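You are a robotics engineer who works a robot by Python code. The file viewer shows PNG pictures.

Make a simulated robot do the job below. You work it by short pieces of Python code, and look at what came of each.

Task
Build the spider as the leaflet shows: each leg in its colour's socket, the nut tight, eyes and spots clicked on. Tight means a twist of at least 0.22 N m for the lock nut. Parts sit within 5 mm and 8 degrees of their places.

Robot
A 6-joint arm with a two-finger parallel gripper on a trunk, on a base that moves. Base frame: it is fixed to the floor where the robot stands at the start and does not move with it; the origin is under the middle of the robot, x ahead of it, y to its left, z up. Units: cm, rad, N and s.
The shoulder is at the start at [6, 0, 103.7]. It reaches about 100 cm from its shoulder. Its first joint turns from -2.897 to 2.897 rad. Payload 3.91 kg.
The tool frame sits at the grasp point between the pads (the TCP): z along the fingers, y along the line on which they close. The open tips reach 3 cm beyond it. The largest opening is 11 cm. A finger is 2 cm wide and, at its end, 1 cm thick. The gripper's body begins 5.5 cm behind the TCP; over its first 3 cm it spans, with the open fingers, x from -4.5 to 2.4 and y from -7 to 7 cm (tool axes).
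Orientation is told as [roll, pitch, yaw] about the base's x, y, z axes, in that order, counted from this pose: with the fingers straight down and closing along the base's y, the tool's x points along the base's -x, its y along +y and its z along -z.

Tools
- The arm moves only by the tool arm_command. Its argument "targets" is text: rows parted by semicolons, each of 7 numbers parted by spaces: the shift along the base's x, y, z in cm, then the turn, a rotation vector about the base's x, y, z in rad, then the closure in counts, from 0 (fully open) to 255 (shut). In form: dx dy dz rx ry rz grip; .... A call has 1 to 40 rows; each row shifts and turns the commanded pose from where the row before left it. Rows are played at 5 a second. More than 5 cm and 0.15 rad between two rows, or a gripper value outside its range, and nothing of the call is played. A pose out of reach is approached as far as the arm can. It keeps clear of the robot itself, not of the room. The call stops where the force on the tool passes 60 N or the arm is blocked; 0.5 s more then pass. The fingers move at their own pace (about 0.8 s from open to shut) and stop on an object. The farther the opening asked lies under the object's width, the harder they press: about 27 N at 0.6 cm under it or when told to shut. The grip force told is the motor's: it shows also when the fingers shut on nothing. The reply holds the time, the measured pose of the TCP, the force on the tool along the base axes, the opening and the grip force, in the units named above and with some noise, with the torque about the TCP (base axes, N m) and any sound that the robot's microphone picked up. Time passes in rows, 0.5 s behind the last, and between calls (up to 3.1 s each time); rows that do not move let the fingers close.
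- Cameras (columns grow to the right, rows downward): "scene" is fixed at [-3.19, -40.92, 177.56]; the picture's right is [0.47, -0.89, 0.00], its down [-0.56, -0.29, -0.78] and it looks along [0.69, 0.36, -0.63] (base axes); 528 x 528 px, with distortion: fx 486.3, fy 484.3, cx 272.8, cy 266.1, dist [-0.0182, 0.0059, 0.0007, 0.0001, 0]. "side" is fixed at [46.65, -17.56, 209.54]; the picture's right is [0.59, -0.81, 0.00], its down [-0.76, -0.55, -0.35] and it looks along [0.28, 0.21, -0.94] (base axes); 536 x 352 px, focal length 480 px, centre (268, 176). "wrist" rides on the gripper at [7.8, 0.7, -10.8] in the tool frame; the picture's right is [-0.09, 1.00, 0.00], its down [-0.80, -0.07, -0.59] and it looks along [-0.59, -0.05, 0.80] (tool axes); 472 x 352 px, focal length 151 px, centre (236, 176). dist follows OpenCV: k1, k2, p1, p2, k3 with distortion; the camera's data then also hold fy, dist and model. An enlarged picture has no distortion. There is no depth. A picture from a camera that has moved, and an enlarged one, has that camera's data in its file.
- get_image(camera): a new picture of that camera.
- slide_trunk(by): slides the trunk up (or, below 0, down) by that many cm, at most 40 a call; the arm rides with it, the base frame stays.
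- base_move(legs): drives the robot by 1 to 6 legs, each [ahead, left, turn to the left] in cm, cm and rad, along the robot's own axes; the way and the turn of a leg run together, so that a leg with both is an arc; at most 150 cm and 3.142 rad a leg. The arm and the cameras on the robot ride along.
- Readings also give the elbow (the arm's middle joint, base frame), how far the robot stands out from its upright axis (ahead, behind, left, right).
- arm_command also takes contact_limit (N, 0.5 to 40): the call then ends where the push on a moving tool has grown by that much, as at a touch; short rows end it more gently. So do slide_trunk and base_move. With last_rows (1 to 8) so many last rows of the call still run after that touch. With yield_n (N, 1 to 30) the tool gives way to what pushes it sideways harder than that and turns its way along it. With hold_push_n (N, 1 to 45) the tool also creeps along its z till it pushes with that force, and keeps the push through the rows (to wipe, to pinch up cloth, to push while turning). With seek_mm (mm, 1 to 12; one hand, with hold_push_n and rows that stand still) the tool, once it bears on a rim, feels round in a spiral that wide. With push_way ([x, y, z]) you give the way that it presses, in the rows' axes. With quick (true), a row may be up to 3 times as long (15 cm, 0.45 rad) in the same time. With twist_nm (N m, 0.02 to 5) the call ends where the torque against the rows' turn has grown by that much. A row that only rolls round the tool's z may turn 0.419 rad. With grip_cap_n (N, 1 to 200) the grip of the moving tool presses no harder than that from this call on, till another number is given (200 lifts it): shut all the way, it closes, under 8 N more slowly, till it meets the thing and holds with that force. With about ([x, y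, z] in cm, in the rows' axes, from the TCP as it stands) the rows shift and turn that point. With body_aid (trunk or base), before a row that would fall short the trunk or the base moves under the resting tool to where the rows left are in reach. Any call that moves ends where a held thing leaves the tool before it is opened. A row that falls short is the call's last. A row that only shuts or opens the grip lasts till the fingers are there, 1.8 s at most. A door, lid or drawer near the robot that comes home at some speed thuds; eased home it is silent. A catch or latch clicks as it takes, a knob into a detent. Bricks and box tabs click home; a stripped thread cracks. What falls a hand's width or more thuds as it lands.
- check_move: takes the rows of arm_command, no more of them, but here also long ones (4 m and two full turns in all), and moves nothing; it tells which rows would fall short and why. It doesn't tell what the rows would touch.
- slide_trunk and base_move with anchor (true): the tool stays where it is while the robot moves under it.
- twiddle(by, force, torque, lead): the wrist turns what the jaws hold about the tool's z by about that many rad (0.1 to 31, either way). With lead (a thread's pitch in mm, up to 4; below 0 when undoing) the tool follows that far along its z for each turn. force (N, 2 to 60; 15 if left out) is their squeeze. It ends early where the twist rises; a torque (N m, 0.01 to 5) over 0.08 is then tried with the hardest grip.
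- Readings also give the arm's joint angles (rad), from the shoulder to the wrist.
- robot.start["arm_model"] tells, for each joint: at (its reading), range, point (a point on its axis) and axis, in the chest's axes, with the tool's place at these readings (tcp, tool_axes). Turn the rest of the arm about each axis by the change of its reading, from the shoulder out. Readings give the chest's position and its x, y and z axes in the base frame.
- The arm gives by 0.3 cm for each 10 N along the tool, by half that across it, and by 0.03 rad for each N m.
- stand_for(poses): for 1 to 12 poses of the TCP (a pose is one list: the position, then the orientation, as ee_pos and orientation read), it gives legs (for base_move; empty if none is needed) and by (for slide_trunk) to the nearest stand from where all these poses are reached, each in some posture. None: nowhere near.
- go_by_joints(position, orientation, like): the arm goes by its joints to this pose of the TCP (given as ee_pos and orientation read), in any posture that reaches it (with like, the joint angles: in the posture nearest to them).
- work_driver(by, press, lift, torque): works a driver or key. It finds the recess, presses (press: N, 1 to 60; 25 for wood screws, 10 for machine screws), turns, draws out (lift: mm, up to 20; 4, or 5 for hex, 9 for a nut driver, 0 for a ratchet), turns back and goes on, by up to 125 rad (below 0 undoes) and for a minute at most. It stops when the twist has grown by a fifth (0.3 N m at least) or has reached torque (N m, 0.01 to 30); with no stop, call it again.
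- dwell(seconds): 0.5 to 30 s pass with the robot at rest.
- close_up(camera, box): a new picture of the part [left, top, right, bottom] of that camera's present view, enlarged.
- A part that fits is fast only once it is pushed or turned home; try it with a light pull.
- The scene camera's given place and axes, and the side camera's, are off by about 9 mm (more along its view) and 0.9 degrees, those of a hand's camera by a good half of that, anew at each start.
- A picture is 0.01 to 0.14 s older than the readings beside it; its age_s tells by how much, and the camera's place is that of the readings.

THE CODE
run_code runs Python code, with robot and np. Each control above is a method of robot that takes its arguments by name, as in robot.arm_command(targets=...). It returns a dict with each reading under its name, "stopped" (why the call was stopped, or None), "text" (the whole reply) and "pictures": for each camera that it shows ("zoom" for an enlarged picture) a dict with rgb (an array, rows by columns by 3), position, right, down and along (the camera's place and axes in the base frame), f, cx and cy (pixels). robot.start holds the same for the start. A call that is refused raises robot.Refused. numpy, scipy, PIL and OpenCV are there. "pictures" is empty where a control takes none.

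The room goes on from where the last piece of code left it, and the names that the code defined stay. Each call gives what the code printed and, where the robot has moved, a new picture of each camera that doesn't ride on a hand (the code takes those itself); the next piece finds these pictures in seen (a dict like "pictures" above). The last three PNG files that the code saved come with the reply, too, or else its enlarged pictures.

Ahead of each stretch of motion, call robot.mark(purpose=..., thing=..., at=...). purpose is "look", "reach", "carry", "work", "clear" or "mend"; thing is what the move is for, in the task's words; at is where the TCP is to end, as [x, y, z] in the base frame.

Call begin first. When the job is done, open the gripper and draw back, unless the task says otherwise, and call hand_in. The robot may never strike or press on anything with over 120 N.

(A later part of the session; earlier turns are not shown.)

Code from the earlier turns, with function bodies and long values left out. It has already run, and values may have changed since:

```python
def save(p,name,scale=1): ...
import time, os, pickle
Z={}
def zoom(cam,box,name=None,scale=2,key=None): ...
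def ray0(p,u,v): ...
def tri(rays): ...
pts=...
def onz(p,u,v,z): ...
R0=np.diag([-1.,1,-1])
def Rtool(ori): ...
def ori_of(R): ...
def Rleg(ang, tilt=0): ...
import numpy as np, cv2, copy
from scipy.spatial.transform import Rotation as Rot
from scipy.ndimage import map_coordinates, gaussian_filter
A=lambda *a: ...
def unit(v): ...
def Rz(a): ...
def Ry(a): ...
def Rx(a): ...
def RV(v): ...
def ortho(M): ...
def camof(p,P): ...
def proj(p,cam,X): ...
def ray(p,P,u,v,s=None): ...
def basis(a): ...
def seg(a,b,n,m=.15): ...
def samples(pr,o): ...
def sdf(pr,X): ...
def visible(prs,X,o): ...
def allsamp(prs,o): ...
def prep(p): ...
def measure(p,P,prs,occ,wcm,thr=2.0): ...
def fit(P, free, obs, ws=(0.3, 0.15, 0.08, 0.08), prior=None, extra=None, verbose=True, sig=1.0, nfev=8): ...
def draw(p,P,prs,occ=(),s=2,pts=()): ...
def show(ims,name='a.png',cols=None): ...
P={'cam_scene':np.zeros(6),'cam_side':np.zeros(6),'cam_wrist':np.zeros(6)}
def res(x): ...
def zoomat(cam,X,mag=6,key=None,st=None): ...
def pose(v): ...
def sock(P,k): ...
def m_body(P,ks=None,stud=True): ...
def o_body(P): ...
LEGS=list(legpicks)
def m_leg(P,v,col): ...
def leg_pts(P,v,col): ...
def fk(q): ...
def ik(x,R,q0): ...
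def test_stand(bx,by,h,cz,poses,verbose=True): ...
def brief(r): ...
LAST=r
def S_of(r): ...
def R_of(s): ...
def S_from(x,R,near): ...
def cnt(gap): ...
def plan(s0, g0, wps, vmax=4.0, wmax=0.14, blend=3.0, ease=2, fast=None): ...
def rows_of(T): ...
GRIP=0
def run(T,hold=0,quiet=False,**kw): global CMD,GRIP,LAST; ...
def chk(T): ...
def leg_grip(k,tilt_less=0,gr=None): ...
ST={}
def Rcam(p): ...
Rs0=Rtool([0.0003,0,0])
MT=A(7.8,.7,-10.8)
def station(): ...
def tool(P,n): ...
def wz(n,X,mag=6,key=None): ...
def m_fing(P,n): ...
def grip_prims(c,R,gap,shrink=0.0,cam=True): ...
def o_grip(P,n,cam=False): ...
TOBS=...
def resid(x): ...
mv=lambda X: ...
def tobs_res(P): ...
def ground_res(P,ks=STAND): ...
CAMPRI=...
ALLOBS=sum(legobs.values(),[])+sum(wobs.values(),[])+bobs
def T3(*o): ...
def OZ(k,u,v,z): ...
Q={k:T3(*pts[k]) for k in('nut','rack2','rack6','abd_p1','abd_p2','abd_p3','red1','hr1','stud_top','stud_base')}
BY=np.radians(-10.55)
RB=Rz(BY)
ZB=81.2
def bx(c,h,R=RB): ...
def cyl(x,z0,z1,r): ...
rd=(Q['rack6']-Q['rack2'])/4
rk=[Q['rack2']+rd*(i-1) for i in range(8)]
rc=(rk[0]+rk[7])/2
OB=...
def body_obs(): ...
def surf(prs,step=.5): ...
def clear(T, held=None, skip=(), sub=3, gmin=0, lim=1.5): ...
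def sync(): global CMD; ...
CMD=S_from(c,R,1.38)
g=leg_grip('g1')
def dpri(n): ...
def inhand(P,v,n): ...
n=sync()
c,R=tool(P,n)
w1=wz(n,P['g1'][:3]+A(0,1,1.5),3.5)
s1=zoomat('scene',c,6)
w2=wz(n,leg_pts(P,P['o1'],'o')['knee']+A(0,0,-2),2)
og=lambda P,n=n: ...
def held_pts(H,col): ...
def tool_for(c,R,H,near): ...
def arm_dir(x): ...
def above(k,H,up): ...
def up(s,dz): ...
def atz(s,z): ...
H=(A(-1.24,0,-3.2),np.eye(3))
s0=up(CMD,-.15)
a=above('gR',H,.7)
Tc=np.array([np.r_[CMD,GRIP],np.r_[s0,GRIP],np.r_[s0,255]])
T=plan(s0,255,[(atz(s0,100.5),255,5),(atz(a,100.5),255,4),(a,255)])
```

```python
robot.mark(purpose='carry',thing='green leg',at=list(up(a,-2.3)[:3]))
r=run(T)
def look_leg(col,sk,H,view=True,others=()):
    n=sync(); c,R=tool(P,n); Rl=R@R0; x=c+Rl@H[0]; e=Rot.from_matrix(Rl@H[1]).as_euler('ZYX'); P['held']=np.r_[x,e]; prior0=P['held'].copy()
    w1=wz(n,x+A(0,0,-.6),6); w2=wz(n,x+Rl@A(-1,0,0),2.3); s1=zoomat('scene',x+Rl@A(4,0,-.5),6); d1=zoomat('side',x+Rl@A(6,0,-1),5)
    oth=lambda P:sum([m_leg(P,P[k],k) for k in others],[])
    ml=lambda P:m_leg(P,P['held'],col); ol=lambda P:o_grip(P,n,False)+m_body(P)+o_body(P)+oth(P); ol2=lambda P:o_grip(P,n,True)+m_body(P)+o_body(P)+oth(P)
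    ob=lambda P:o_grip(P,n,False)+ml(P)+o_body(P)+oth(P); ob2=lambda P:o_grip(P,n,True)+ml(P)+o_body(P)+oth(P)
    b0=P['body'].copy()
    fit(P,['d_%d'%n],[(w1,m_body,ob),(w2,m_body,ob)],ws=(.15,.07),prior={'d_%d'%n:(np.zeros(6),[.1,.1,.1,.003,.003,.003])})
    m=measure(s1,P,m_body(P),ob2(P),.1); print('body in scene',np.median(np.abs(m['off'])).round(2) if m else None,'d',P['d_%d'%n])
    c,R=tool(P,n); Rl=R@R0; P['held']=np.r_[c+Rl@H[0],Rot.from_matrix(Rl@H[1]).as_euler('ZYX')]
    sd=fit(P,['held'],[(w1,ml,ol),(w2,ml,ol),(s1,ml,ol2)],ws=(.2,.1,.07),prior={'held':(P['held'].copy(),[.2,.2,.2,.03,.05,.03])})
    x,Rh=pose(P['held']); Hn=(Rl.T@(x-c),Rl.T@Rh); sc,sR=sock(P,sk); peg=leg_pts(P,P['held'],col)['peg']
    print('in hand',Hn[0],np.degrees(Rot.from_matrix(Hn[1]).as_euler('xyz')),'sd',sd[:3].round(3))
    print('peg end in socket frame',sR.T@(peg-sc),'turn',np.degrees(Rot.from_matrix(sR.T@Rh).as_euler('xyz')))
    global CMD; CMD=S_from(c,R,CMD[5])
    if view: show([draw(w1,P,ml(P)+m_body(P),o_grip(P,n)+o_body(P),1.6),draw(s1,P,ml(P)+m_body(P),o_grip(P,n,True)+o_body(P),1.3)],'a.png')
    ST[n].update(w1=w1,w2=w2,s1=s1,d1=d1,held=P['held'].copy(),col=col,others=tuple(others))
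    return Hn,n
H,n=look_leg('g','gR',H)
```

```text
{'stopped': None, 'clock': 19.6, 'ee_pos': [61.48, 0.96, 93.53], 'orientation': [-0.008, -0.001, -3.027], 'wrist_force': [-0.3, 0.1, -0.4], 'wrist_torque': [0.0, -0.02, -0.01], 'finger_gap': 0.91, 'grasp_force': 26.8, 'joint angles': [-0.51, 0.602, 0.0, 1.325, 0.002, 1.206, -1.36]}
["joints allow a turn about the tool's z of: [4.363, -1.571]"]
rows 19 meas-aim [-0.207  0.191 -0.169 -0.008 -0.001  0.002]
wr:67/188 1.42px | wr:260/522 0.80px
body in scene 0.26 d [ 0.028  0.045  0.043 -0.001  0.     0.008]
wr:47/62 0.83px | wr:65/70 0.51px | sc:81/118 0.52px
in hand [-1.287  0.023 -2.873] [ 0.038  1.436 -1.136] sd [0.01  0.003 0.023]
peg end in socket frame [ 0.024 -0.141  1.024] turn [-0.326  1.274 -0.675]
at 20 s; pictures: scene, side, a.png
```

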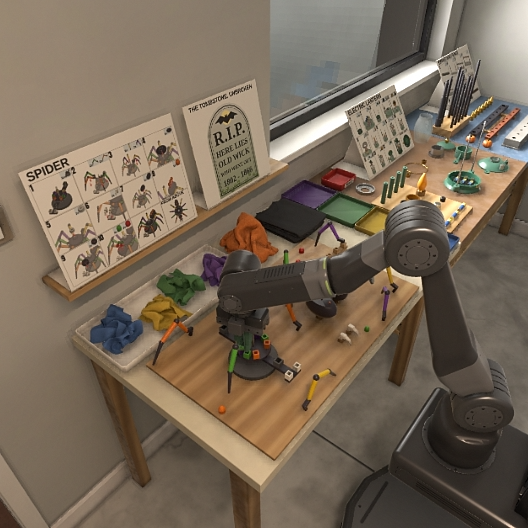

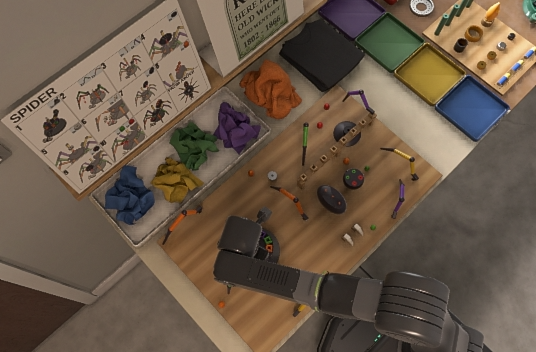

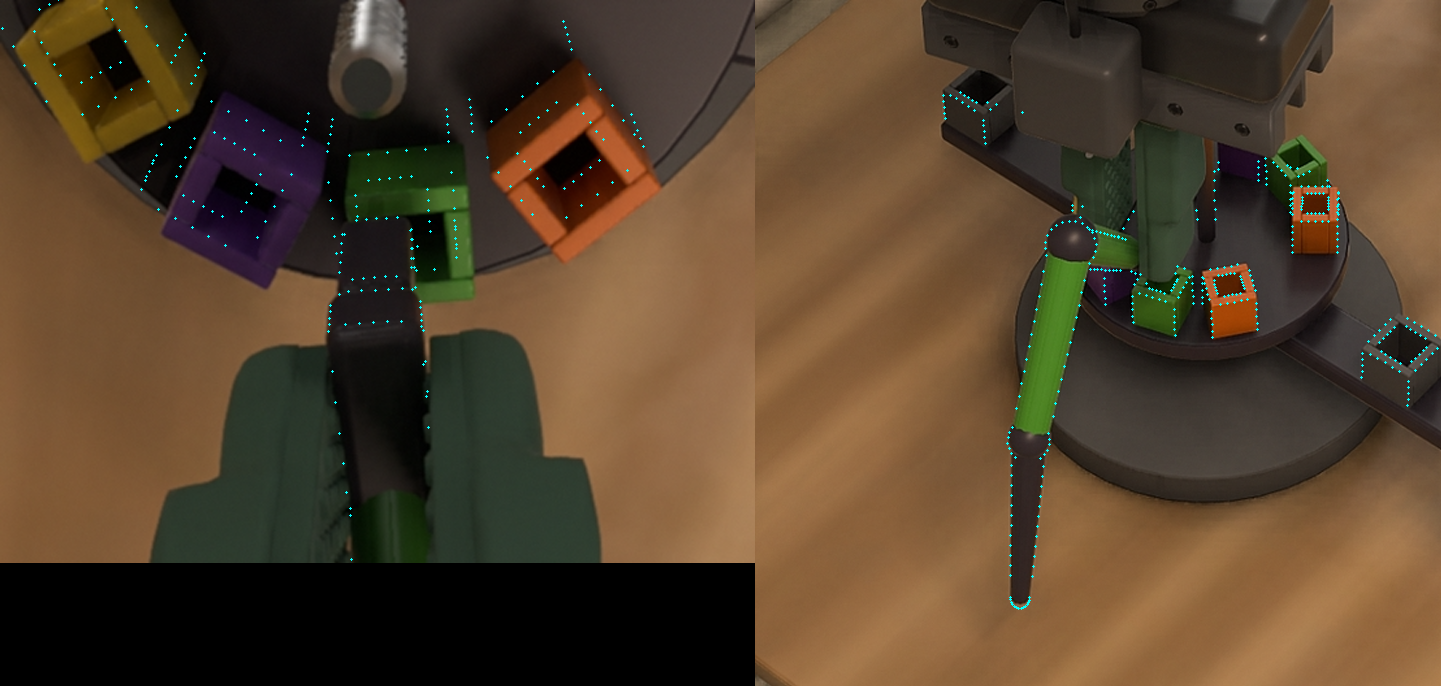

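```python
def gradim(p):
    if 'gx' not in p:
        G=[gaussian_filter(g,1.0) for g in prep(p)]; gy=np.array([np.gradient(g,axis=0) for g in G]); gx=np.array([np.gradient(g,axis=1) for g in G])
        p['gx']=((gx*gx).sum(0),(gx*gy).sum(0),(gy*gy).sum(0))
    return p['gx']
def coarse(obs,rng=(.5,.5,.3),step=.05,zstep=.1):
    # world shift of the model that best meets the edges
    g=np.stack(np.meshgrid(np.arange(-rng[0],rng[0]+1e-6,step),np.arange(-rng[1],rng[1]+1e-6,step),np.arange(-rng[2],rng[2]+1e-6,zstep),indexing='ij'),-1).reshape(-1,3); sc=np.zeros(len(g))
    for p,mod,occ in obs:
        cam=camof(p,P); prs=mod(P); X,T=allsamp(prs,cam[0]); uv=proj(p,cam,X); Hh,W=p['rgb'].shape[:2]
        ok=(uv[:,0]>0)&(uv[:,0]<W)&(uv[:,1]>0)&(uv[:,1]<Hh); X,T,uv=X[ok],T[ok],uv[ok]
        if len(X)==0: continue
        v=visible(prs+(occ(P) if occ else []),X,cam[0]); X,T,uv=X[v],T[v],uv[v]
        if len(X)==0: continue
        t=unit(proj(p,cam,X+.01*T)-uv); nx,ny=-t[:,1],t[:,0]; a,b,c=gradim(p)
        q=proj(p,cam,X[None]+g[:,None]); i=np.clip(np.round(q[...,1]).astype(int),0,Hh-1); j=np.clip(np.round(q[...,0]).astype(int),0,W-1)
        e=np.sqrt(np.maximum(a[i,j]*nx*nx+2*b[i,j]*nx*ny+c[i,j]*ny*ny,0)); sc+=np.minimum(e,6).sum(1)
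    k=sc.argmax(); far=np.linalg.norm((g-g[k])[:,:2],axis=1)>.18
    return g[k],(sc[k]/max(sc[far].max(),1e-9) if far.any() else 0)
def look_leg(col,sk,H,view=True,others=(),again=None):
    global CMD
    if again is None:
        n=sync(); c,R=tool(P,n); Rl=R@R0; x=c+Rl@H[0]
        w1=wz(n,x+A(0,0,-.6),6); w2=wz(n,x+Rl@A(-1.5,0,0),2.3); s1=zoomat('scene',x+Rl@A(4,0,-.5),6); d1=zoomat('side',x+Rl@A(6,0,-1),5)
    else: n=again; w1,w2,s1,d1=[ST[n][k] for k in('w1','w2','s1','d1')]; P['d_%d'%n]=np.zeros(6)
    dk='d_%d'%n
    def setheld():
        c,R=tool(P,n); Rl=R@R0; P['held']=np.r_[c+Rl@H[0],Rot.from_matrix(Rl@H[1]).as_euler('ZYX')]; return c,R,Rl
    setheld()
    oth=lambda P:sum([m_leg(P,P[k],k) for k in others],[])
    ml=lambda P:m_leg(P,P['held'],col); ol=lambda P:o_grip(P,n,False)+m_body(P)+o_body(P)+oth(P); ol2=lambda P:o_grip(P,n,True)+m_body(P)+o_body(P)+oth(P)
    ob=lambda P:o_grip(P,n,False)+ml(P)+o_body(P)+oth(P); ob2=lambda P:o_grip(P,n,True)+ml(P)+o_body(P)+oth(P)
    sh,q=coarse([(w1,m_body,ob),(w2,m_body,ob)]); P[dk][:3]=-sh; setheld()
    fit(P,[dk],[(w1,m_body,ob),(w2,m_body,ob)],ws=(.1,.06,.05),prior={dk:(np.zeros(6),[.2,.2,.2,.005,.005,.005])})
    m=measure(s1,P,m_body(P),ob2(P),.1); print('coarse',sh,round(q,2),'body in scene',np.median(np.abs(m['off'])).round(2) if m else None,'d',P[dk])
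    c,R,Rl=setheld(); ho=[(w1,ml,ol),(w2,ml,ol),(s1,ml,ol2)]; pr0=P['held'].copy()
    sh,q=coarse(ho,(.25,.25,.3)); P['held'][:3]+=sh
    sd=fit(P,['held'],ho,ws=(.2,.1,.07),prior={'held':(pr0,[.2,.2,.2,.03,.05,.03])})
    x,Rh=pose(P['held']); Hn=(Rl.T@(x-c),Rl.T@Rh); sc,sR=sock(P,sk); peg=leg_pts(P,P['held'],col)['peg']
    print('in hand',Hn[0],np.degrees(Rot.from_matrix(Hn[1]).as_euler('xyz')),'sd',sd[:3].round(3))
    print('peg end in socket frame',sR.T@(peg-sc),'turn',np.degrees(Rot.from_matrix(sR.T@Rh).as_euler('xyz')))
    CMD=S_from(c,R,CMD[5])
    if view: show([draw(w1,P,ml(P)+m_body(P),o_grip(P,n)+o_body(P),1.6),draw(s1,P,ml(P)+m_body(P),o_grip(P,n,True)+o_body(P),1.3)],'a.png')
    ST[n].update(w1=w1,w2=w2,s1=s1,d1=d1,held=P['held'].copy(),col=col,others=tuple(others))
    return Hn,n
H,n=look_leg('g','gR',(A(-1.24,0,-3.2),np.eye(3)),again=n)
print(CMD-a, ST[n]['x'], ST[n]['r']['ee_pos'], ori_of(ST[n]['R']))
```

```text
wr:191/205 0.45px | wr:516/548 0.31px
coarse [-0.45 -0.2  -0.1 ] 1.19 body in scene 0.28 d [0.516 0.181 0.006 0.001 0.004 0.   ]
wr:42/63 1.10px | wr:66/71 0.41px | sc:117/120 0.45px
in hand [-1.16   0.006 -3.156] [ 0.177  0.827 -0.326] sd [0.008 0.004 0.015]
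peg end in socket frame [-0.283 -0.332  0.729] turn [-0.358  0.47  -0.292]
[ 0.333  0.337 -0.008 -0.009 -0.006  0.001] [61.549  0.91  93.652] [61.48, 0.96, 93.53] [-0.007 -0.002 -3.028]
at 20 s; pictures: a.png
```

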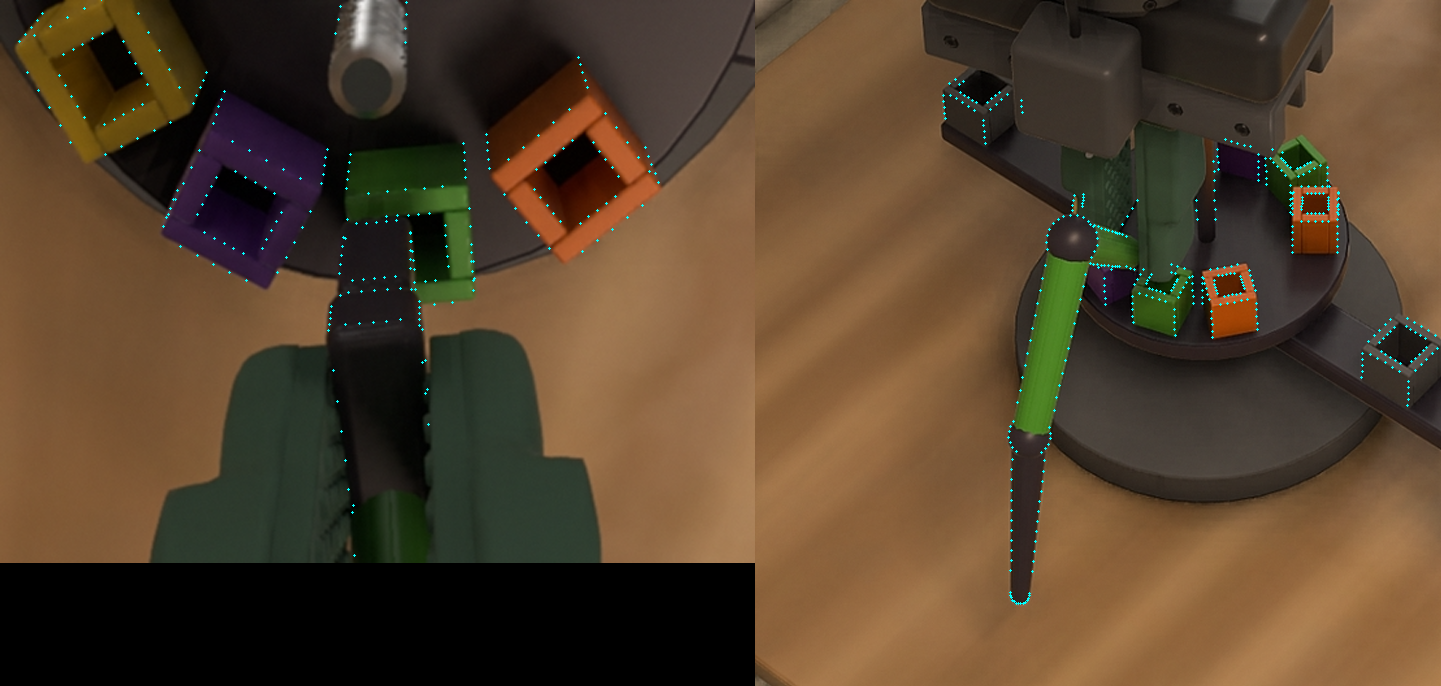

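```python
def tobs_res(P):
    r=[]; sc=P['scr']; f=P['fg']; cams={k:camof(Z[k],P) for k in ('wf0','wfull0','sf0','w0')}
    for t,key,u,v,sd in TOBS:
        q=A(t[1]*f[0]+f[2],t[2]*(t[3]+f[4])/2+f[3],f[1]) if t[0]=='f' else A(sc[0]+f[2],t[1]*sc[1+t[2]]+f[3],sc[3])
        c,R=(A(*Z['w0']['position'])-Rs0@MT,Rs0) if key=='w0' else tool(P,0); p=Z[key]
        r.append(((proj(p,cams[key],c+R@q)+.5)*p['scale']-.5-A(u,v))/sd)
    return np.concatenate(r)
def st_obs(n):
    s=ST[n]; k='held_%d'%n
    if k not in P: P[k]=s['held'].copy()
    col=s['col']; oth=[q for kk in s['others'] for q in m_leg(P,P[kk],kk)]
    ml=lambda P:m_leg(P,P[k],col); ol=lambda P:o_grip(P,n,False)+m_body(P)+o_body(P)+oth; ol2=lambda P:o_grip(P,n,True)+m_body(P)+o_body(P)+oth
    ob=lambda P:o_grip(P,n,False)+ml(P)+o_body(P)+oth
    return [(s['w1'],m_body,ob),(s['w2'],m_body,ob),(s['w1'],ml,ol),(s['w2'],ml,ol),(s['s1'],ml,ol2)]
# station 1 pictures (taken earlier at the rack)
og1=lambda P:o_grip(P,1)+[bx([*rk[0][:2],86.95],[.72,.72,.75])]
OBS1=[(w1,lambda P:m_leg(P,P['g1'],'g'),og1),(w2,lambda P:m_leg(P,P['o1'],'o'),og1)]
P0=copy.deepcopy(P)
ALL2=ALLOBS+OBS1+st_obs(2)
pri=dict(CAMPRI); pri['lg']=(P['lg'].copy(),.05); pri['fg']=(A(.92,3,0,0,0),[.1,.03,.03,.03,.1])
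for i in range(3): pri['d_%d'%i]=(np.zeros(6),[.04,.04,.04,.0015,.0015,.0015])
t=time.time()
FREE=LEGS+[('body',range(4)),'cam_scene','cam_side','cam_wrist','scr','fg','zb','lk','lz','lg','lr',('bd',[0,1,2,4,5,7]),('bd2',range(7)),'d_0','d_1','d_2','held_2']
fit(P,FREE,ALL2,ws=(.08,.06),nfev=10,prior=pri,extra=lambda P:np.r_[tobs_res(P),ground_res(P)],sig=1.5,verbose=False)
print(time.time()-t)
for k in('cam_scene','cam_side','cam_wrist','scr','fg','zb','body','bd','bd2','lg','lz','lk','d_0','d_1','d_2'): print(k,P[k])
for k in LEGS: q=leg_pts(P,P[k],k); print(k,P[k][:3],np.degrees(P[k][3:]))
print(np.round(tobs_res(P),1))
```

```text
89.16910696029663
cam_scene [-0.826  0.206 -1.089  0.003  0.005 -0.004]
cam_side [-0.428  0.365 -0.049  0.009  0.001  0.007]
cam_wrist [ 0.23   0.46  -0.337 -0.002 -0.005  0.004]
scr [ 2.299  2.528  4.599 -6.312]
fg [ 0.93   3.004  0.042 -0.005  0.172]
zb [81.156]
body [66.086  1.161 86.391 -1.755  0.     0.   ]
bd [3.489 0.663 0.611 1.8   0.73  0.425 6.95  0.292]
bd2 [ 7.959  9.762 12.343  1.591  0.802  0.917  0.624  4.6    6.2   -4.3  ]
lg [ 0.384  1.66  -0.304  2.091  0.47   0.97   1.776  0.371]
lz [ 0.44   4.93   0.842  0.046 -5.892]
lk [ 8.485  8.479 10.493 10.004]
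d_0 [-0.014 -0.016  0.022 -0.     0.001 -0.001]
d_1 [-0.01  -0.014 -0.001 -0.    -0.    -0.001]
d_2 [ 0.033  0.027 -0.021  0.001  0.    -0.001]
g1 [89.036  1.926 87.852] [79.47   0.31  -0.131]
o2 [66.334 20.435 82.72 ] [169.895 -20.209  -0.088]
o1 [81.12  -4.685 82.716] [ 80.292 -20.236  -0.12 ]
p1 [116.51   -3.187  87.889] [79.554  0.326 -0.18 ]
y1 [108.817 -23.345  82.706] [ 76.991 -21.053  -0.277]
g2 [104.222  11.331  82.694] [-147.92   -23.759   -0.029]
p2 [ 95.452 -23.927  82.621] [ 19.697 -24.172  -0.021]
y2 [ 58.486 -16.654  82.671] [-10.77  -21.201   0.032]
[ 0.1  0.2  0.3  0.3  0.7 -0.3 -0.2  0.5 -2.3 -1.3  0.2 -0.   0.5  0.3  0.  -1.2 -0.4  0.3  0.5  0.1 -0.4 -0.1 -0.7 -0.7 -0.9 -0.8 -0.8 -0.1 -1.1 -0.5 -0.4
  0.9  0.6  1.3 -0.2 -0.5  0.9 -1.4 -0.2 -0.8 -0.6  0.7]
at 20 s; pictures: none, as the robot has not moved
```

```python
def remap(placed=()):
    global Q,rk,ZB
    Q={k:T3(*pts[k]) for k in('nut','rack2','rack6','abd_p1','abd_p2','abd_p3','red1','hr1','stud_top','stud_base')}
    Q['hr2']=T3(('sc_far',447,709),('sd_far',746,602)); Q['hg1']=T3(('sc_far',327,718),('sd_far',666,601)); Q['hg2']=T3(('sc_far',374,674),('sd_far',704,565))
    Q['fang1']=T3(('sc_fang',465,280),('sd_fang',322,531)); Q['fang2']=T3(('sc_fang',540,198),('sd_fang',417,438))
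    Q['grn2']=T3(('sc_fang',688,208),('sd_fang',566,438)); Q['spot3']=T3(('sc_rack',952,463),('sd_rack',1231,453)); Q['red2']=T3(('sc_rack',656,91),('sd_far',536,153))
    Q['spot1']=OZ('sd_body',288,903,82.55); Q['spot2']=OZ('sd_rack',353,566,82.55); Q['grn1']=OZ('sd_far',786,542,82.5); Q['cap']=OZ('sd_rack',1248,184,83.5)
    rd=(Q['rack6']-Q['rack2'])/4; rd[2]=0; rk=[Q['rack2']+rd*(i-1) for i in range(8)]; rc=(rk[0]+rk[7])/2; ZB=P['zb'][0]
    OB.update({'board':[bx([80,5,ZB-5],[70,40,5])],'rack':[bx([*p[:2],86.95],[.72,.72,.75]) for p in rk]+[bx([*rc[:2],85.9],[15,.95,.35])]+[bx([*p[:2],83.4],[.7,.95,2.3]) for p in(rk[0],rc,rk[7])],
    'abd':[bx([*Q['abd_p2'][:2],85.2],[2.7,4.8,3.0])],'head':[cyl((Q['hr1']+Q['hr2']+Q['hg1']+Q['hg2'])/4,81.2,86.7,2.8)],
    'fang1':[bx([*(Q['fang1']+RB@A(0,-1,0))[:2],82.7],[.8,2.2,1.5])],'fang2':[bx([*(Q['fang2']+RB@A(0,-1,0))[:2],82.7],[.8,2.2,1.5])],
    'nut':[cyl(Q['nut'],81.2,82.6,1.3)],'cap':[cyl(Q['cap'],81.2,82.3,4.1),cyl(Q['cap'],81.2,84,1.4)],'cloth':[cyl(A(108,26),80,88,9)]})
    for k in('spot1','spot2','spot3','red1','red2','grn1','grn2'): OB[k]=[cyl(Q[k],81.2,82.6,.8)]
    OB['body']=body_obs()
    for k in LEGS:
        if k in OB: OB[k]=m_leg(P,P[k],k)
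remap()
c,R=tool(P,2); Rl=R@R0; x,Rh=pose(P['held_2']); H=(Rl.T@(x-c),Rl.T@Rh); CMD=S_from(c,R,CMD[5]); print(H[0])
a=above('gR',H,.15); print(a-CMD)
T=np.array([np.r_[CMD,255],np.r_[up(a,.3),255],np.r_[a,255]])
r=run(T,contact_limit=4)
H,n=look_leg('g','gR',H); print(CMD-a)
```

```text
[-1.29  -0.    -3.033]
[-0.19  -0.333 -0.579  0.007 -0.014  0.005]
{'stopped': None, 'clock': 20.4, 'ee_pos': [61.24, 0.43, 92.89], 'orientation': [0.0, -0.016, -3.019], 'wrist_force': [0.3, 0.2, -1.1], 'wrist_torque': [0.02, -0.01, -0.01], 'finger_gap': 0.91, 'grasp_force': 27.1, 'joint angles': [-0.51, 0.606, 0.0, 1.335, 0.019, 1.196, -1.375]}
["joints allow a turn about the tool's z of: [4.363, -1.571]"]
rows 2 meas-aim [-0.149 -0.189 -0.164  0.002  0.001  0.005]
wr:171/189 0.51px | wr:495/523 0.29px
coarse [-0.2  -0.15 -0.1 ] 1.24 body in scene 0.31 d [ 0.295  0.138  0.073  0.001  0.005 -0.002]
wr:46/65 1.06px | wr:64/72 0.33px | sc:115/118 0.39px
in hand [-1.289 -0.008 -3.055] [-0.031  1.486 -0.359] sd [0.007 0.004 0.015]
peg end in socket frame [ 0.046 -0.025  0.104] turn [-0.085  0.231  0.1  ]
[-0.036  0.008 -0.017  0.    -0.005  0.003]
at 20 s; pictures: scene, side, a.png
```

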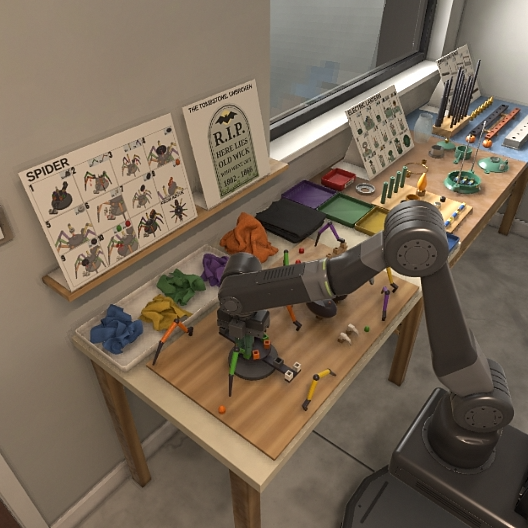

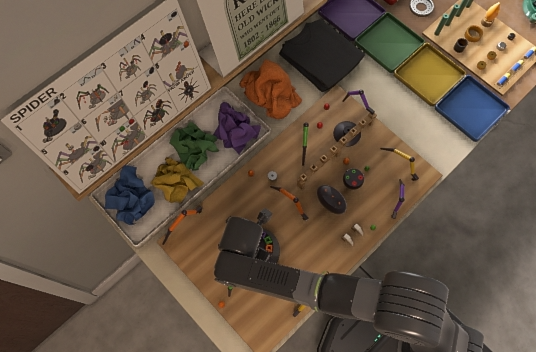

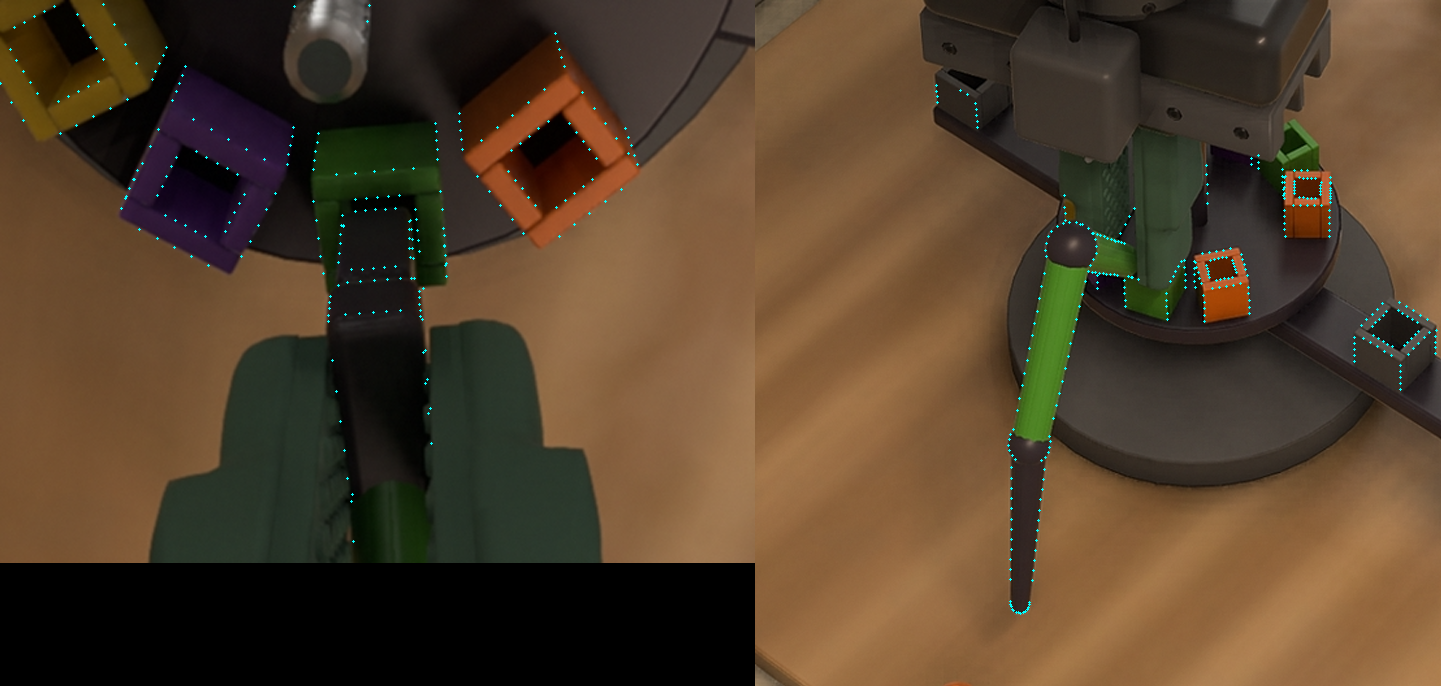

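```python
def push_in(a,depth,lim=5,step=.35,first=None):
    S=[CMD.copy()]
    S.append(a.copy())
    n=int(np.ceil(depth/step))
    for i in range(1,n+1): S.append(up(a,-depth*i/n))
    return run(np.array([np.r_[s,GRIP] for s in S]),contact_limit=lim)
a=above('gR',H,.05); print(a-CMD)
r=push_in(a,1.9)
H2,n=look_leg('g','gR',H)
```

```text
[ 0.066 -0.008 -0.049  0.001 -0.004 -0.002]
{'stopped': "stopped in row 7: the force on the tool changed by as much as was asked; the commanded pose now lies on the row's line, as far along as the tool got", 'clock': 22.5, 'ee_pos': [61.35, 0.56, 91.31], 'orientation': [0.002, -0.016, -3.019], 'wrist_force': [-0.6, -0.2, 1.0], 'wrist_torque': [0.03, -0.06, -0.03], 'finger_gap': 0.91, 'grasp_force': 27.1, 'joint angles': [-0.508, 0.625, 0.0, 1.358, 0.019, 1.155, -1.377]}
["joints allow a turn about the tool's z of: [4.363, -1.571]", "stopped in row 7: the force on the tool changed by as much as was asked; the commanded pose now lies on the row's line, as far along as the tool got"]
rows 7 meas-aim [-0.07  -0.06   0.222  0.002  0.01   0.004]
wr:161/185 0.57px | wr:450/476 0.31px
coarse [-0.1  -0.15 -0.1 ] 1.24 body in scene 0.29 d [ 0.185  0.133  0.063  0.001  0.005 -0.003]
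wr:29/44 0.81px | wr:43/51 0.60px | sc:116/118 0.35px
in hand [-1.332 -0.02  -3.124] [ 0.017  1.144 -0.322] sd [0.008 0.005 0.016]
peg end in socket frame [-0.046  0.02  -1.627] turn [-0.02  -0.089  0.135]
at 23 s; pictures: scene, side, a.png
```

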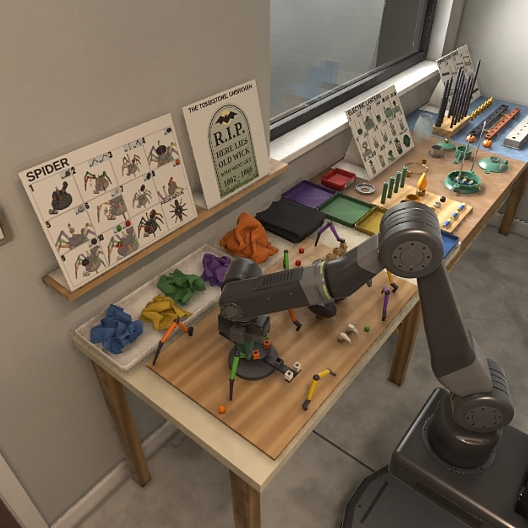

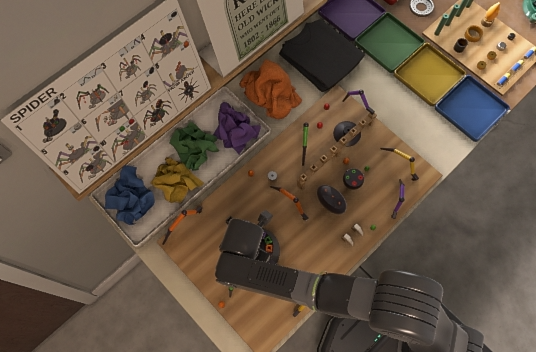

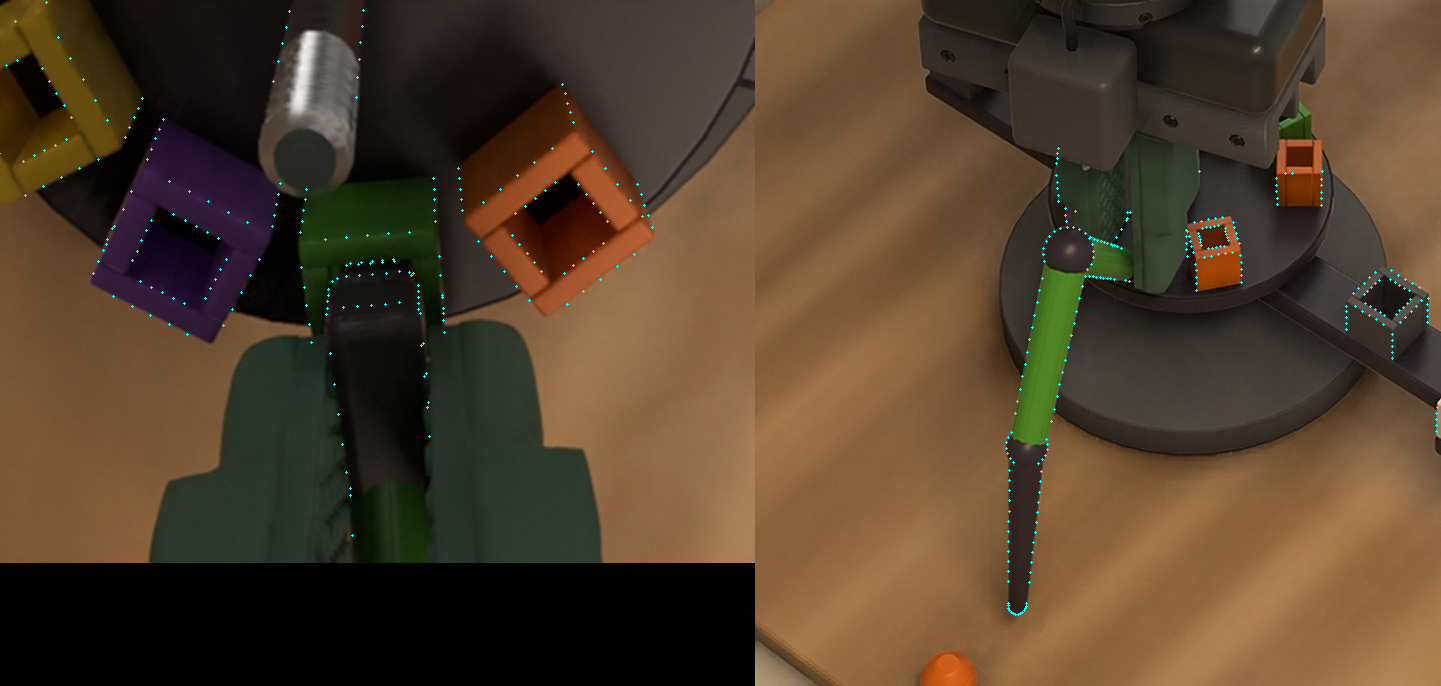

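```python
PLACED=[]
def placed(k,n):
    P[k+'_old']=P[k].copy(); P[k]=ST[n]['held'].copy(); OB[k]=m_leg(P,P[k],k); PLACED.append(k)
placed('g1',n)
def back(s,d): return np.r_[s[:3]-R_of(s)[:,2]*d,s[3:]]
def reach_leg(k,zt=99.5,tl=0,op=1.7):
    g=leg_grip(k,tl); T0=np.array([np.r_[CMD,GRIP],np.r_[CMD,cnt(op)]]); p=back(g,5)
    T=plan(CMD,cnt(op),[(atz(CMD,zt),cnt(op+.2),4),(atz(p,max(zt-1,p[2]+1)),cnt(3),4),(p,cnt(3),3),(g,cnt(2.6))])
    return g,T0,T
g,T0,T=reach_leg('o1',100); clear(T); chk(T); print(g)
```

```text
rows 20 near: {('hand', 'body'): (0.6, np.float64(0.3)), ('hand', 'g1'): (0.34, np.float64(0.3)), ('hand', 'o1'): (0.83, np.float64(20.0))}
20 every row is in reach
[81.151 -4.463 86.155 -0.002 -0.353  1.401]
at 23 s; pictures: scene, side
```

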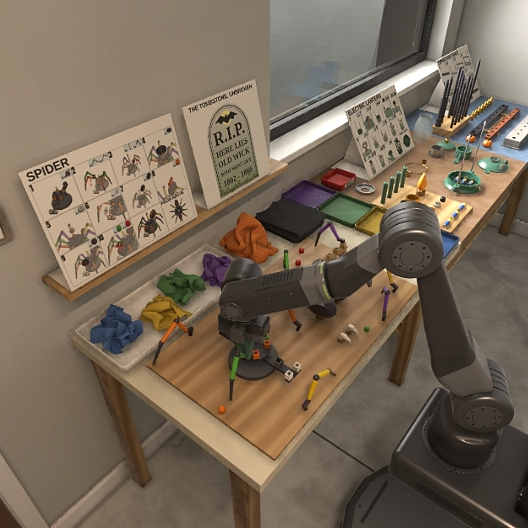

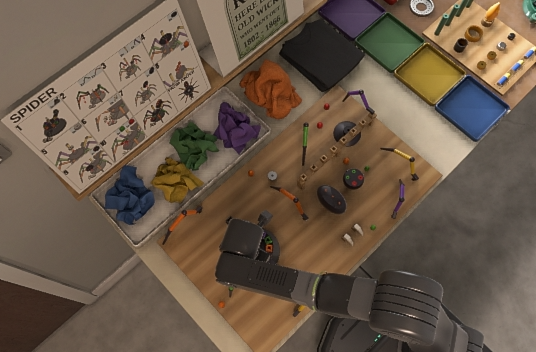

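```python
def look_pick(k,view=True,extra=()):
    global CMD
    aim=CMD.copy(); n=sync(); dk='d_%d'%n; c,R=tool(P,n); x,Rl=pose(P[k]); q=leg_pts(P,P[k],k)
    w1=wz(n,x+Rl@A(1,0,0),5); s1=zoomat('scene',(q['knee']*2+q['foot']+q['peg'])/4,6)
    ml=lambda P:m_leg(P,P[k],k); og=lambda P:o_grip(P,n); og2=lambda P:o_grip(P,n,True)
    m=measure(s1,P,ml(P),og2(P),.15); print('leg in scene: off',None if not m else (np.median(np.abs(m['off'])).round(2),m['nv']))
    ob=[(w1,ml,og)]
    sh,qq=coarse(ob,(.4,.4,.2)); P[dk][:3]=-sh
    ob2=ob+[(s1,lambda P:m_fing(P,n),lambda P:o_grip(P,n,True)+ml(P))]
    fit(P,[dk],ob,ws=(.1,.06),prior={dk:(np.zeros(6),[.12,.12,.12,.003,.003,.003])})
    c,R=tool(P,n); CMD=S_from(c,R,aim[5]); print('d',P[dk],'off aim',CMD-aim); h=inhand(P,P[k],n); print('leg in hand',*h)
    if view: show([draw(w1,P,ml(P)+m_fing(P,n),og(P),1.4),draw(s1,P,ml(P)+m_fing(P,n),og2(P),1.2)],'a.png')
    return n
robot.mark(purpose='clear',thing='green leg',at=list(atz(CMD,100)[:3]))
r=run(T0,quiet=True); print(r['finger_gap'])
robot.mark(purpose='reach',thing='orange leg',at=list(g[:3]))
r=run(T)
n=look_pick('o1')
def refit_placed(ks,view=False):
    ims=[]
    for k in ks:
        q=leg_pts(P,P[k],k); c=(q['knee']*2+q['foot']+q['peg'])/4; s1=zoomat('scene',c,6); d1=zoomat('side',c,5.5); nn=len(ST)-1
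        oc=lambda P:m_body(P)+o_body(P)+o_grip(P,nn,True)+[p for j in PLACED if j!=k for p in m_leg(P,P[j],j)]
        ob=[(p,lambda P:m_leg(P,P[k],k),oc) for p in(s1,d1)]; sc,sR=sock(P,WHERE[k])
        fit(P,[k],ob,ws=(.3,.15,.08),prior={k:(np.r_[sc+A(0,0,.05),P[k][3],0,0],[.08,.08,.5,.05,.1,.05])})
        x,Rh=pose(P[k]); print(k,'hip in socket frame',sR.T@(x-sc),np.degrees(Rot.from_matrix(sR.T@Rh).as_euler('xyz'))); OB[k]=m_leg(P,P[k],k)
        ims.append(draw(s1,P,m_leg(P,P[k],k),oc(P),1.2))
    if view: show(ims,'b.png')
WHERE={'g1':'gR','o1':'oL','o2':'oR','g2':'gL','p1':'pR','p2':'pL','y1':'yR','y2':'yL'}
refit_placed(['g1'],True)
```

```text
1.69
{'stopped': None, 'clock': 27.8, 'ee_pos': [81.24, -4.71, 86.01], 'orientation': [0.005, -0.349, 1.404], 'wrist_force': [0.4, -0.3, 0.2], 'wrist_torque': [-0.01, 0.03, -0.01], 'finger_gap': 2.61, 'grasp_force': 0.1, 'joint angles': [-0.147, 0.504, 0.0, 1.822, -0.089, 0.469, 0.201]}
["joints allow a turn about the tool's z of: [2.793, -3.142]"]
rows 20 meas-aim [ 0.089 -0.247 -0.145  0.007  0.004  0.003]
leg in scene: off (np.float64(0.29), 143)
wr:70/80 0.43px
d [-0.1    0.061 -0.034  0.001 -0.     0.002] off aim [ 0.076 -0.181 -0.053  0.007  0.004  0.003]
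leg in hand [-1.214  0.083 -3.163] [-0.46  -0.231 -0.144]
sc:141/143 0.40px | si:151/154 0.22px
g1 hip in socket frame [-0.016  0.041  0.104] [-0.016  0.428  0.011]
at 28 s; pictures: scene, side, a.png, b.png
```

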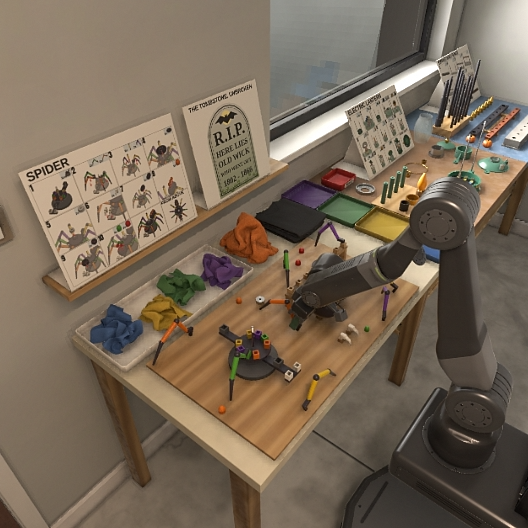

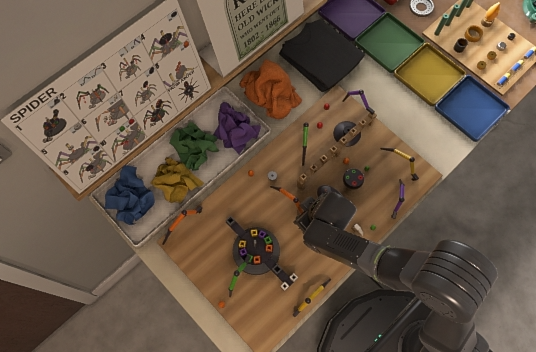

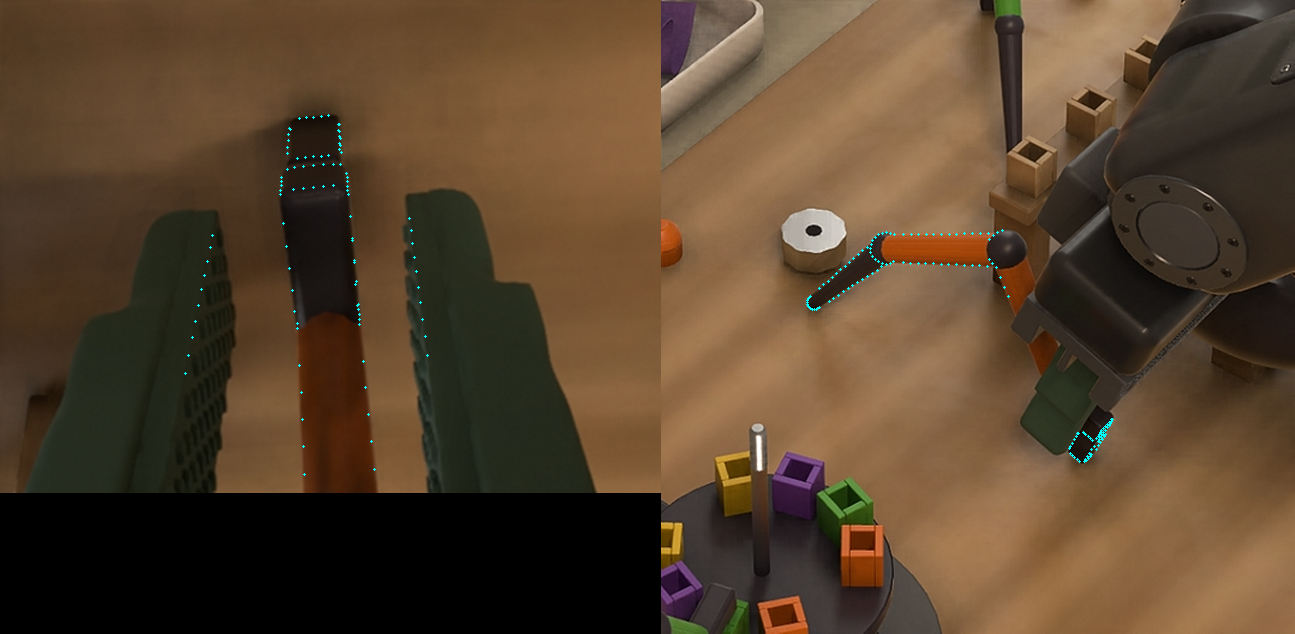

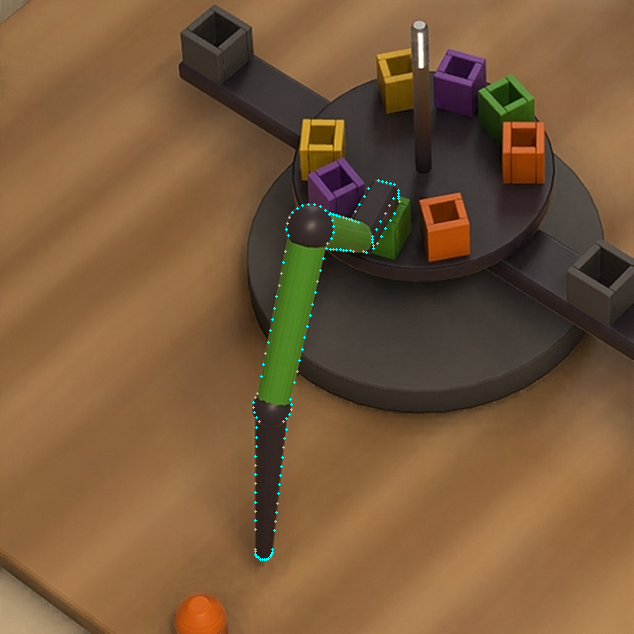

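```python
NAME={'g':'green leg','o':'orange leg','p':'purple leg','y':'yellow leg'}
def plan_carry(k,g,zt=100,via=None):
    c,R=pose(P[k]); Rl=R_of(g)@R0; H=(Rl.T@(c-g[:3]),Rl.T@R); a=above(WHERE[k],H,.5)
    Tc=np.array([np.r_[CMD,GRIP],np.r_[g,cnt(1.6)],np.r_[g,255]])
    l=atz(g,zt); l[4]=g[4]*.7+a[4]*.3
    T=plan(g,255,[(up(g,2.2),255,1.5),(l,255,6)]+(via or [])+[(atz(a,zt),255,4),(a,255)])
    keep=OB.pop(k,None); b=clear(T,held_pts(H,k),gmin=.92)
    return H,a,Tc,T,b
def do_carry(k,H,a,Tc,T):
    r=run(Tc,hold=1,quiet=True); print('gap',r['finger_gap'],r['grasp_force'],r['wrist_force'],r['stopped'])
    assert .8<r['finger_gap']<1.05 and not r['stopped']
    robot.mark(purpose='carry',thing=NAME[k[0]],at=list(up(a,-2.1)[:3]))
    r=run(T); assert not r['stopped']
    H,n=look_leg(k[0],WHERE[k],H,others=PLACED); print('off aim',CMD-a); return H,n
GR=A(1.35,0,3.15); g=leg_grip('o1'); H,a,Tc,T,b=plan_carry('o1',g); chk(T)
```

```text
rows 24 near: {('held', 'board'): (0.31, np.float64(0.3)), ('held', 'nut'): (1.46, np.float64(0.3)), ('held', 'body'): (0.5, np.float64(24.0))}
24 every row is in reach
at 28 s; pictures: scene, side
```

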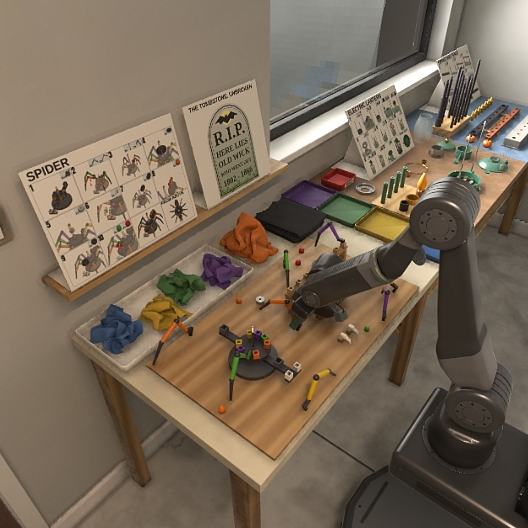

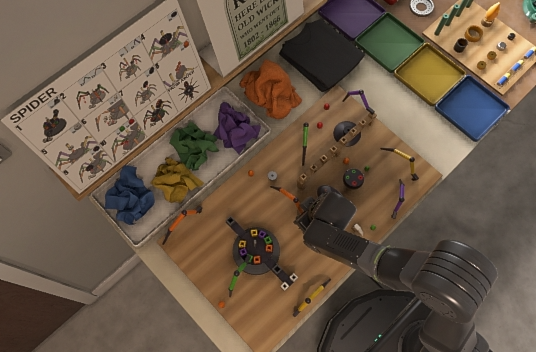

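```python
H,n=do_carry('o1',H,a,Tc,T)
```

```text
gap 0.91 26.8 [-0.1, 0.2, 0.1] None
{'stopped': None, 'clock': 34.1, 'ee_pos': [68.2, -3.04, 93.42], 'orientation': [-0.003, 0.001, -1.098], 'wrist_force': [0.1, -0.3, -0.4], 'wrist_torque': [0.03, 0.02, 0.0], 'finger_gap': 0.91, 'grasp_force': 27.3, 'joint angles': [-0.4, 0.51, 0.0, 1.477, 0.003, 1.155, 2.883]}
["joints allow a turn about the tool's z of: [0.0, -5.76]"]
rows 24 meas-aim [-0.118  0.092 -0.08  -0.003  0.001 -0.007]
wr:178/193 0.40px | wr:552/583 0.35px
coarse [-0.15 -0.25 -0.1 ] 1.19 body in scene 0.26 d [ 0.114  0.225  0.105  0.002 -0.002 -0.002]
wr:44/64 0.79px | wr:58/70 0.66px | sc:163/174 0.27px
in hand [-1.39   0.    -3.203] [ 0.614 -0.127 -0.322] sd [0.003 0.004 0.012]
peg end in socket frame [-0.166  0.077  0.503] turn [ 0.502 -0.037 -0.816]
off aim [-0.006  0.134  0.054 -0.002  0.002 -0.009]
at 34 s; pictures: scene, side, a.png
```

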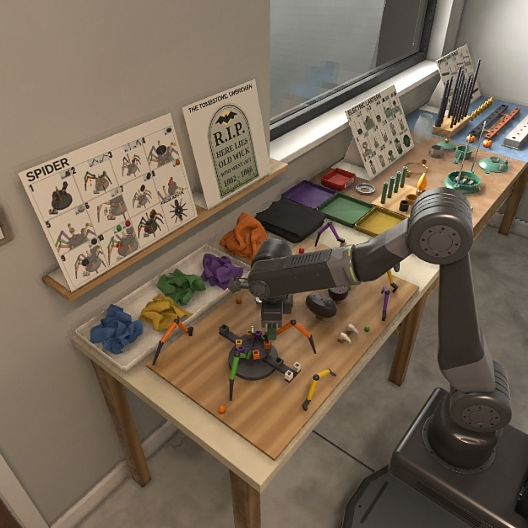

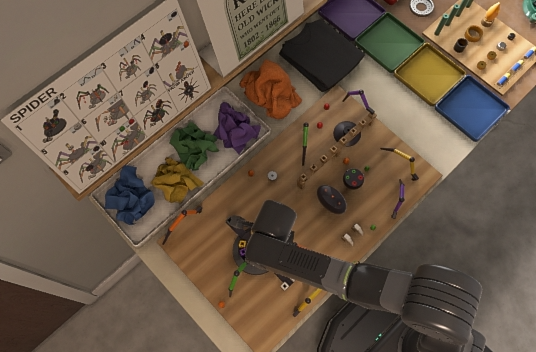

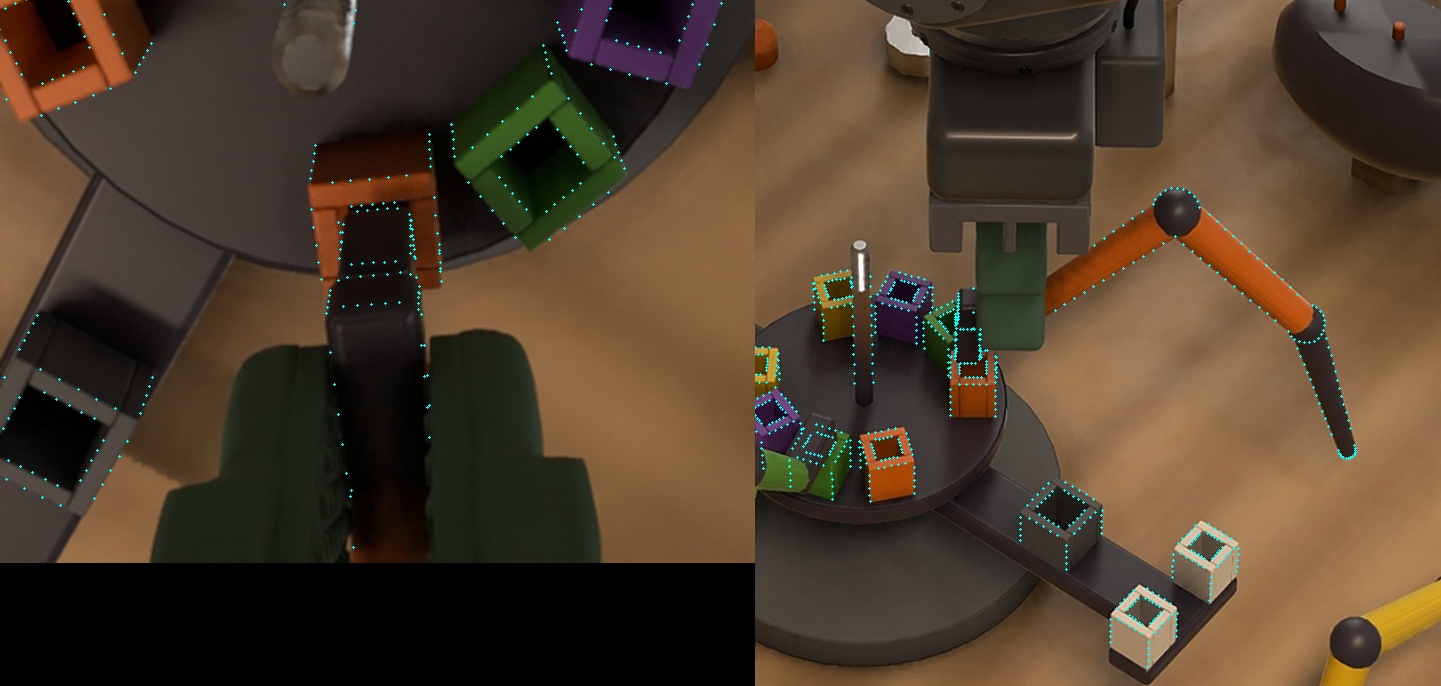

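```python
def insert_leg(k,H,view=False):
    a=above(WHERE[k],H,.3); r=push_in(a,2.15,step=.36)
    return look_leg(k[0],WHERE[k],H,view=view,others=PLACED)
H2,n=insert_leg('o1',H)
```

```text
{'stopped': "stopped in row 7: the force on the tool changed by as much as was asked; the commanded pose now lies on the row's line, as far along as the tool got", 'clock': 36.2, 'ee_pos': [68.3, -3.21, 91.36], 'orientation': [-0.011, 0.0, -1.08], 'wrist_force': [-0.3, -0.4, 0.5], 'wrist_torque': [0.0, 0.02, 0.01], 'finger_gap': 0.91, 'grasp_force': 26.8, 'joint angles': [-0.394, 0.534, 0.0, 1.501, 0.014, 1.108, 2.857]}
["joints allow a turn about the tool's z of: [0.0, -5.76]", "stopped in row 7: the force on the tool changed by as much as was asked; the commanded pose now lies on the row's line, as far along as the tool got"]
rows 7 meas-aim [-0.077 -0.056  0.16  -0.    -0.002  0.006]
wr:154/174 0.49px | wr:543/564 0.32px
coarse [-0.1 -0.2  0.1] 1.2 body in scene 0.34 d [ 0.102  0.212 -0.021  0.001 -0.    -0.002]
wr:29/42 0.64px | wr:36/48 0.39px | sc:139/145 0.33px
in hand [-1.39   0.008 -3.281] [ 0.552 -0.412 -0.304] sd [0.005 0.006 0.015]
peg end in socket frame [-0.01   0.025 -1.626] turn [-0.098 -0.386  0.177]
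at 36 s; pictures: scene, side, 127_zoom.png, 128_zoom.png, 129_zoom.png
```

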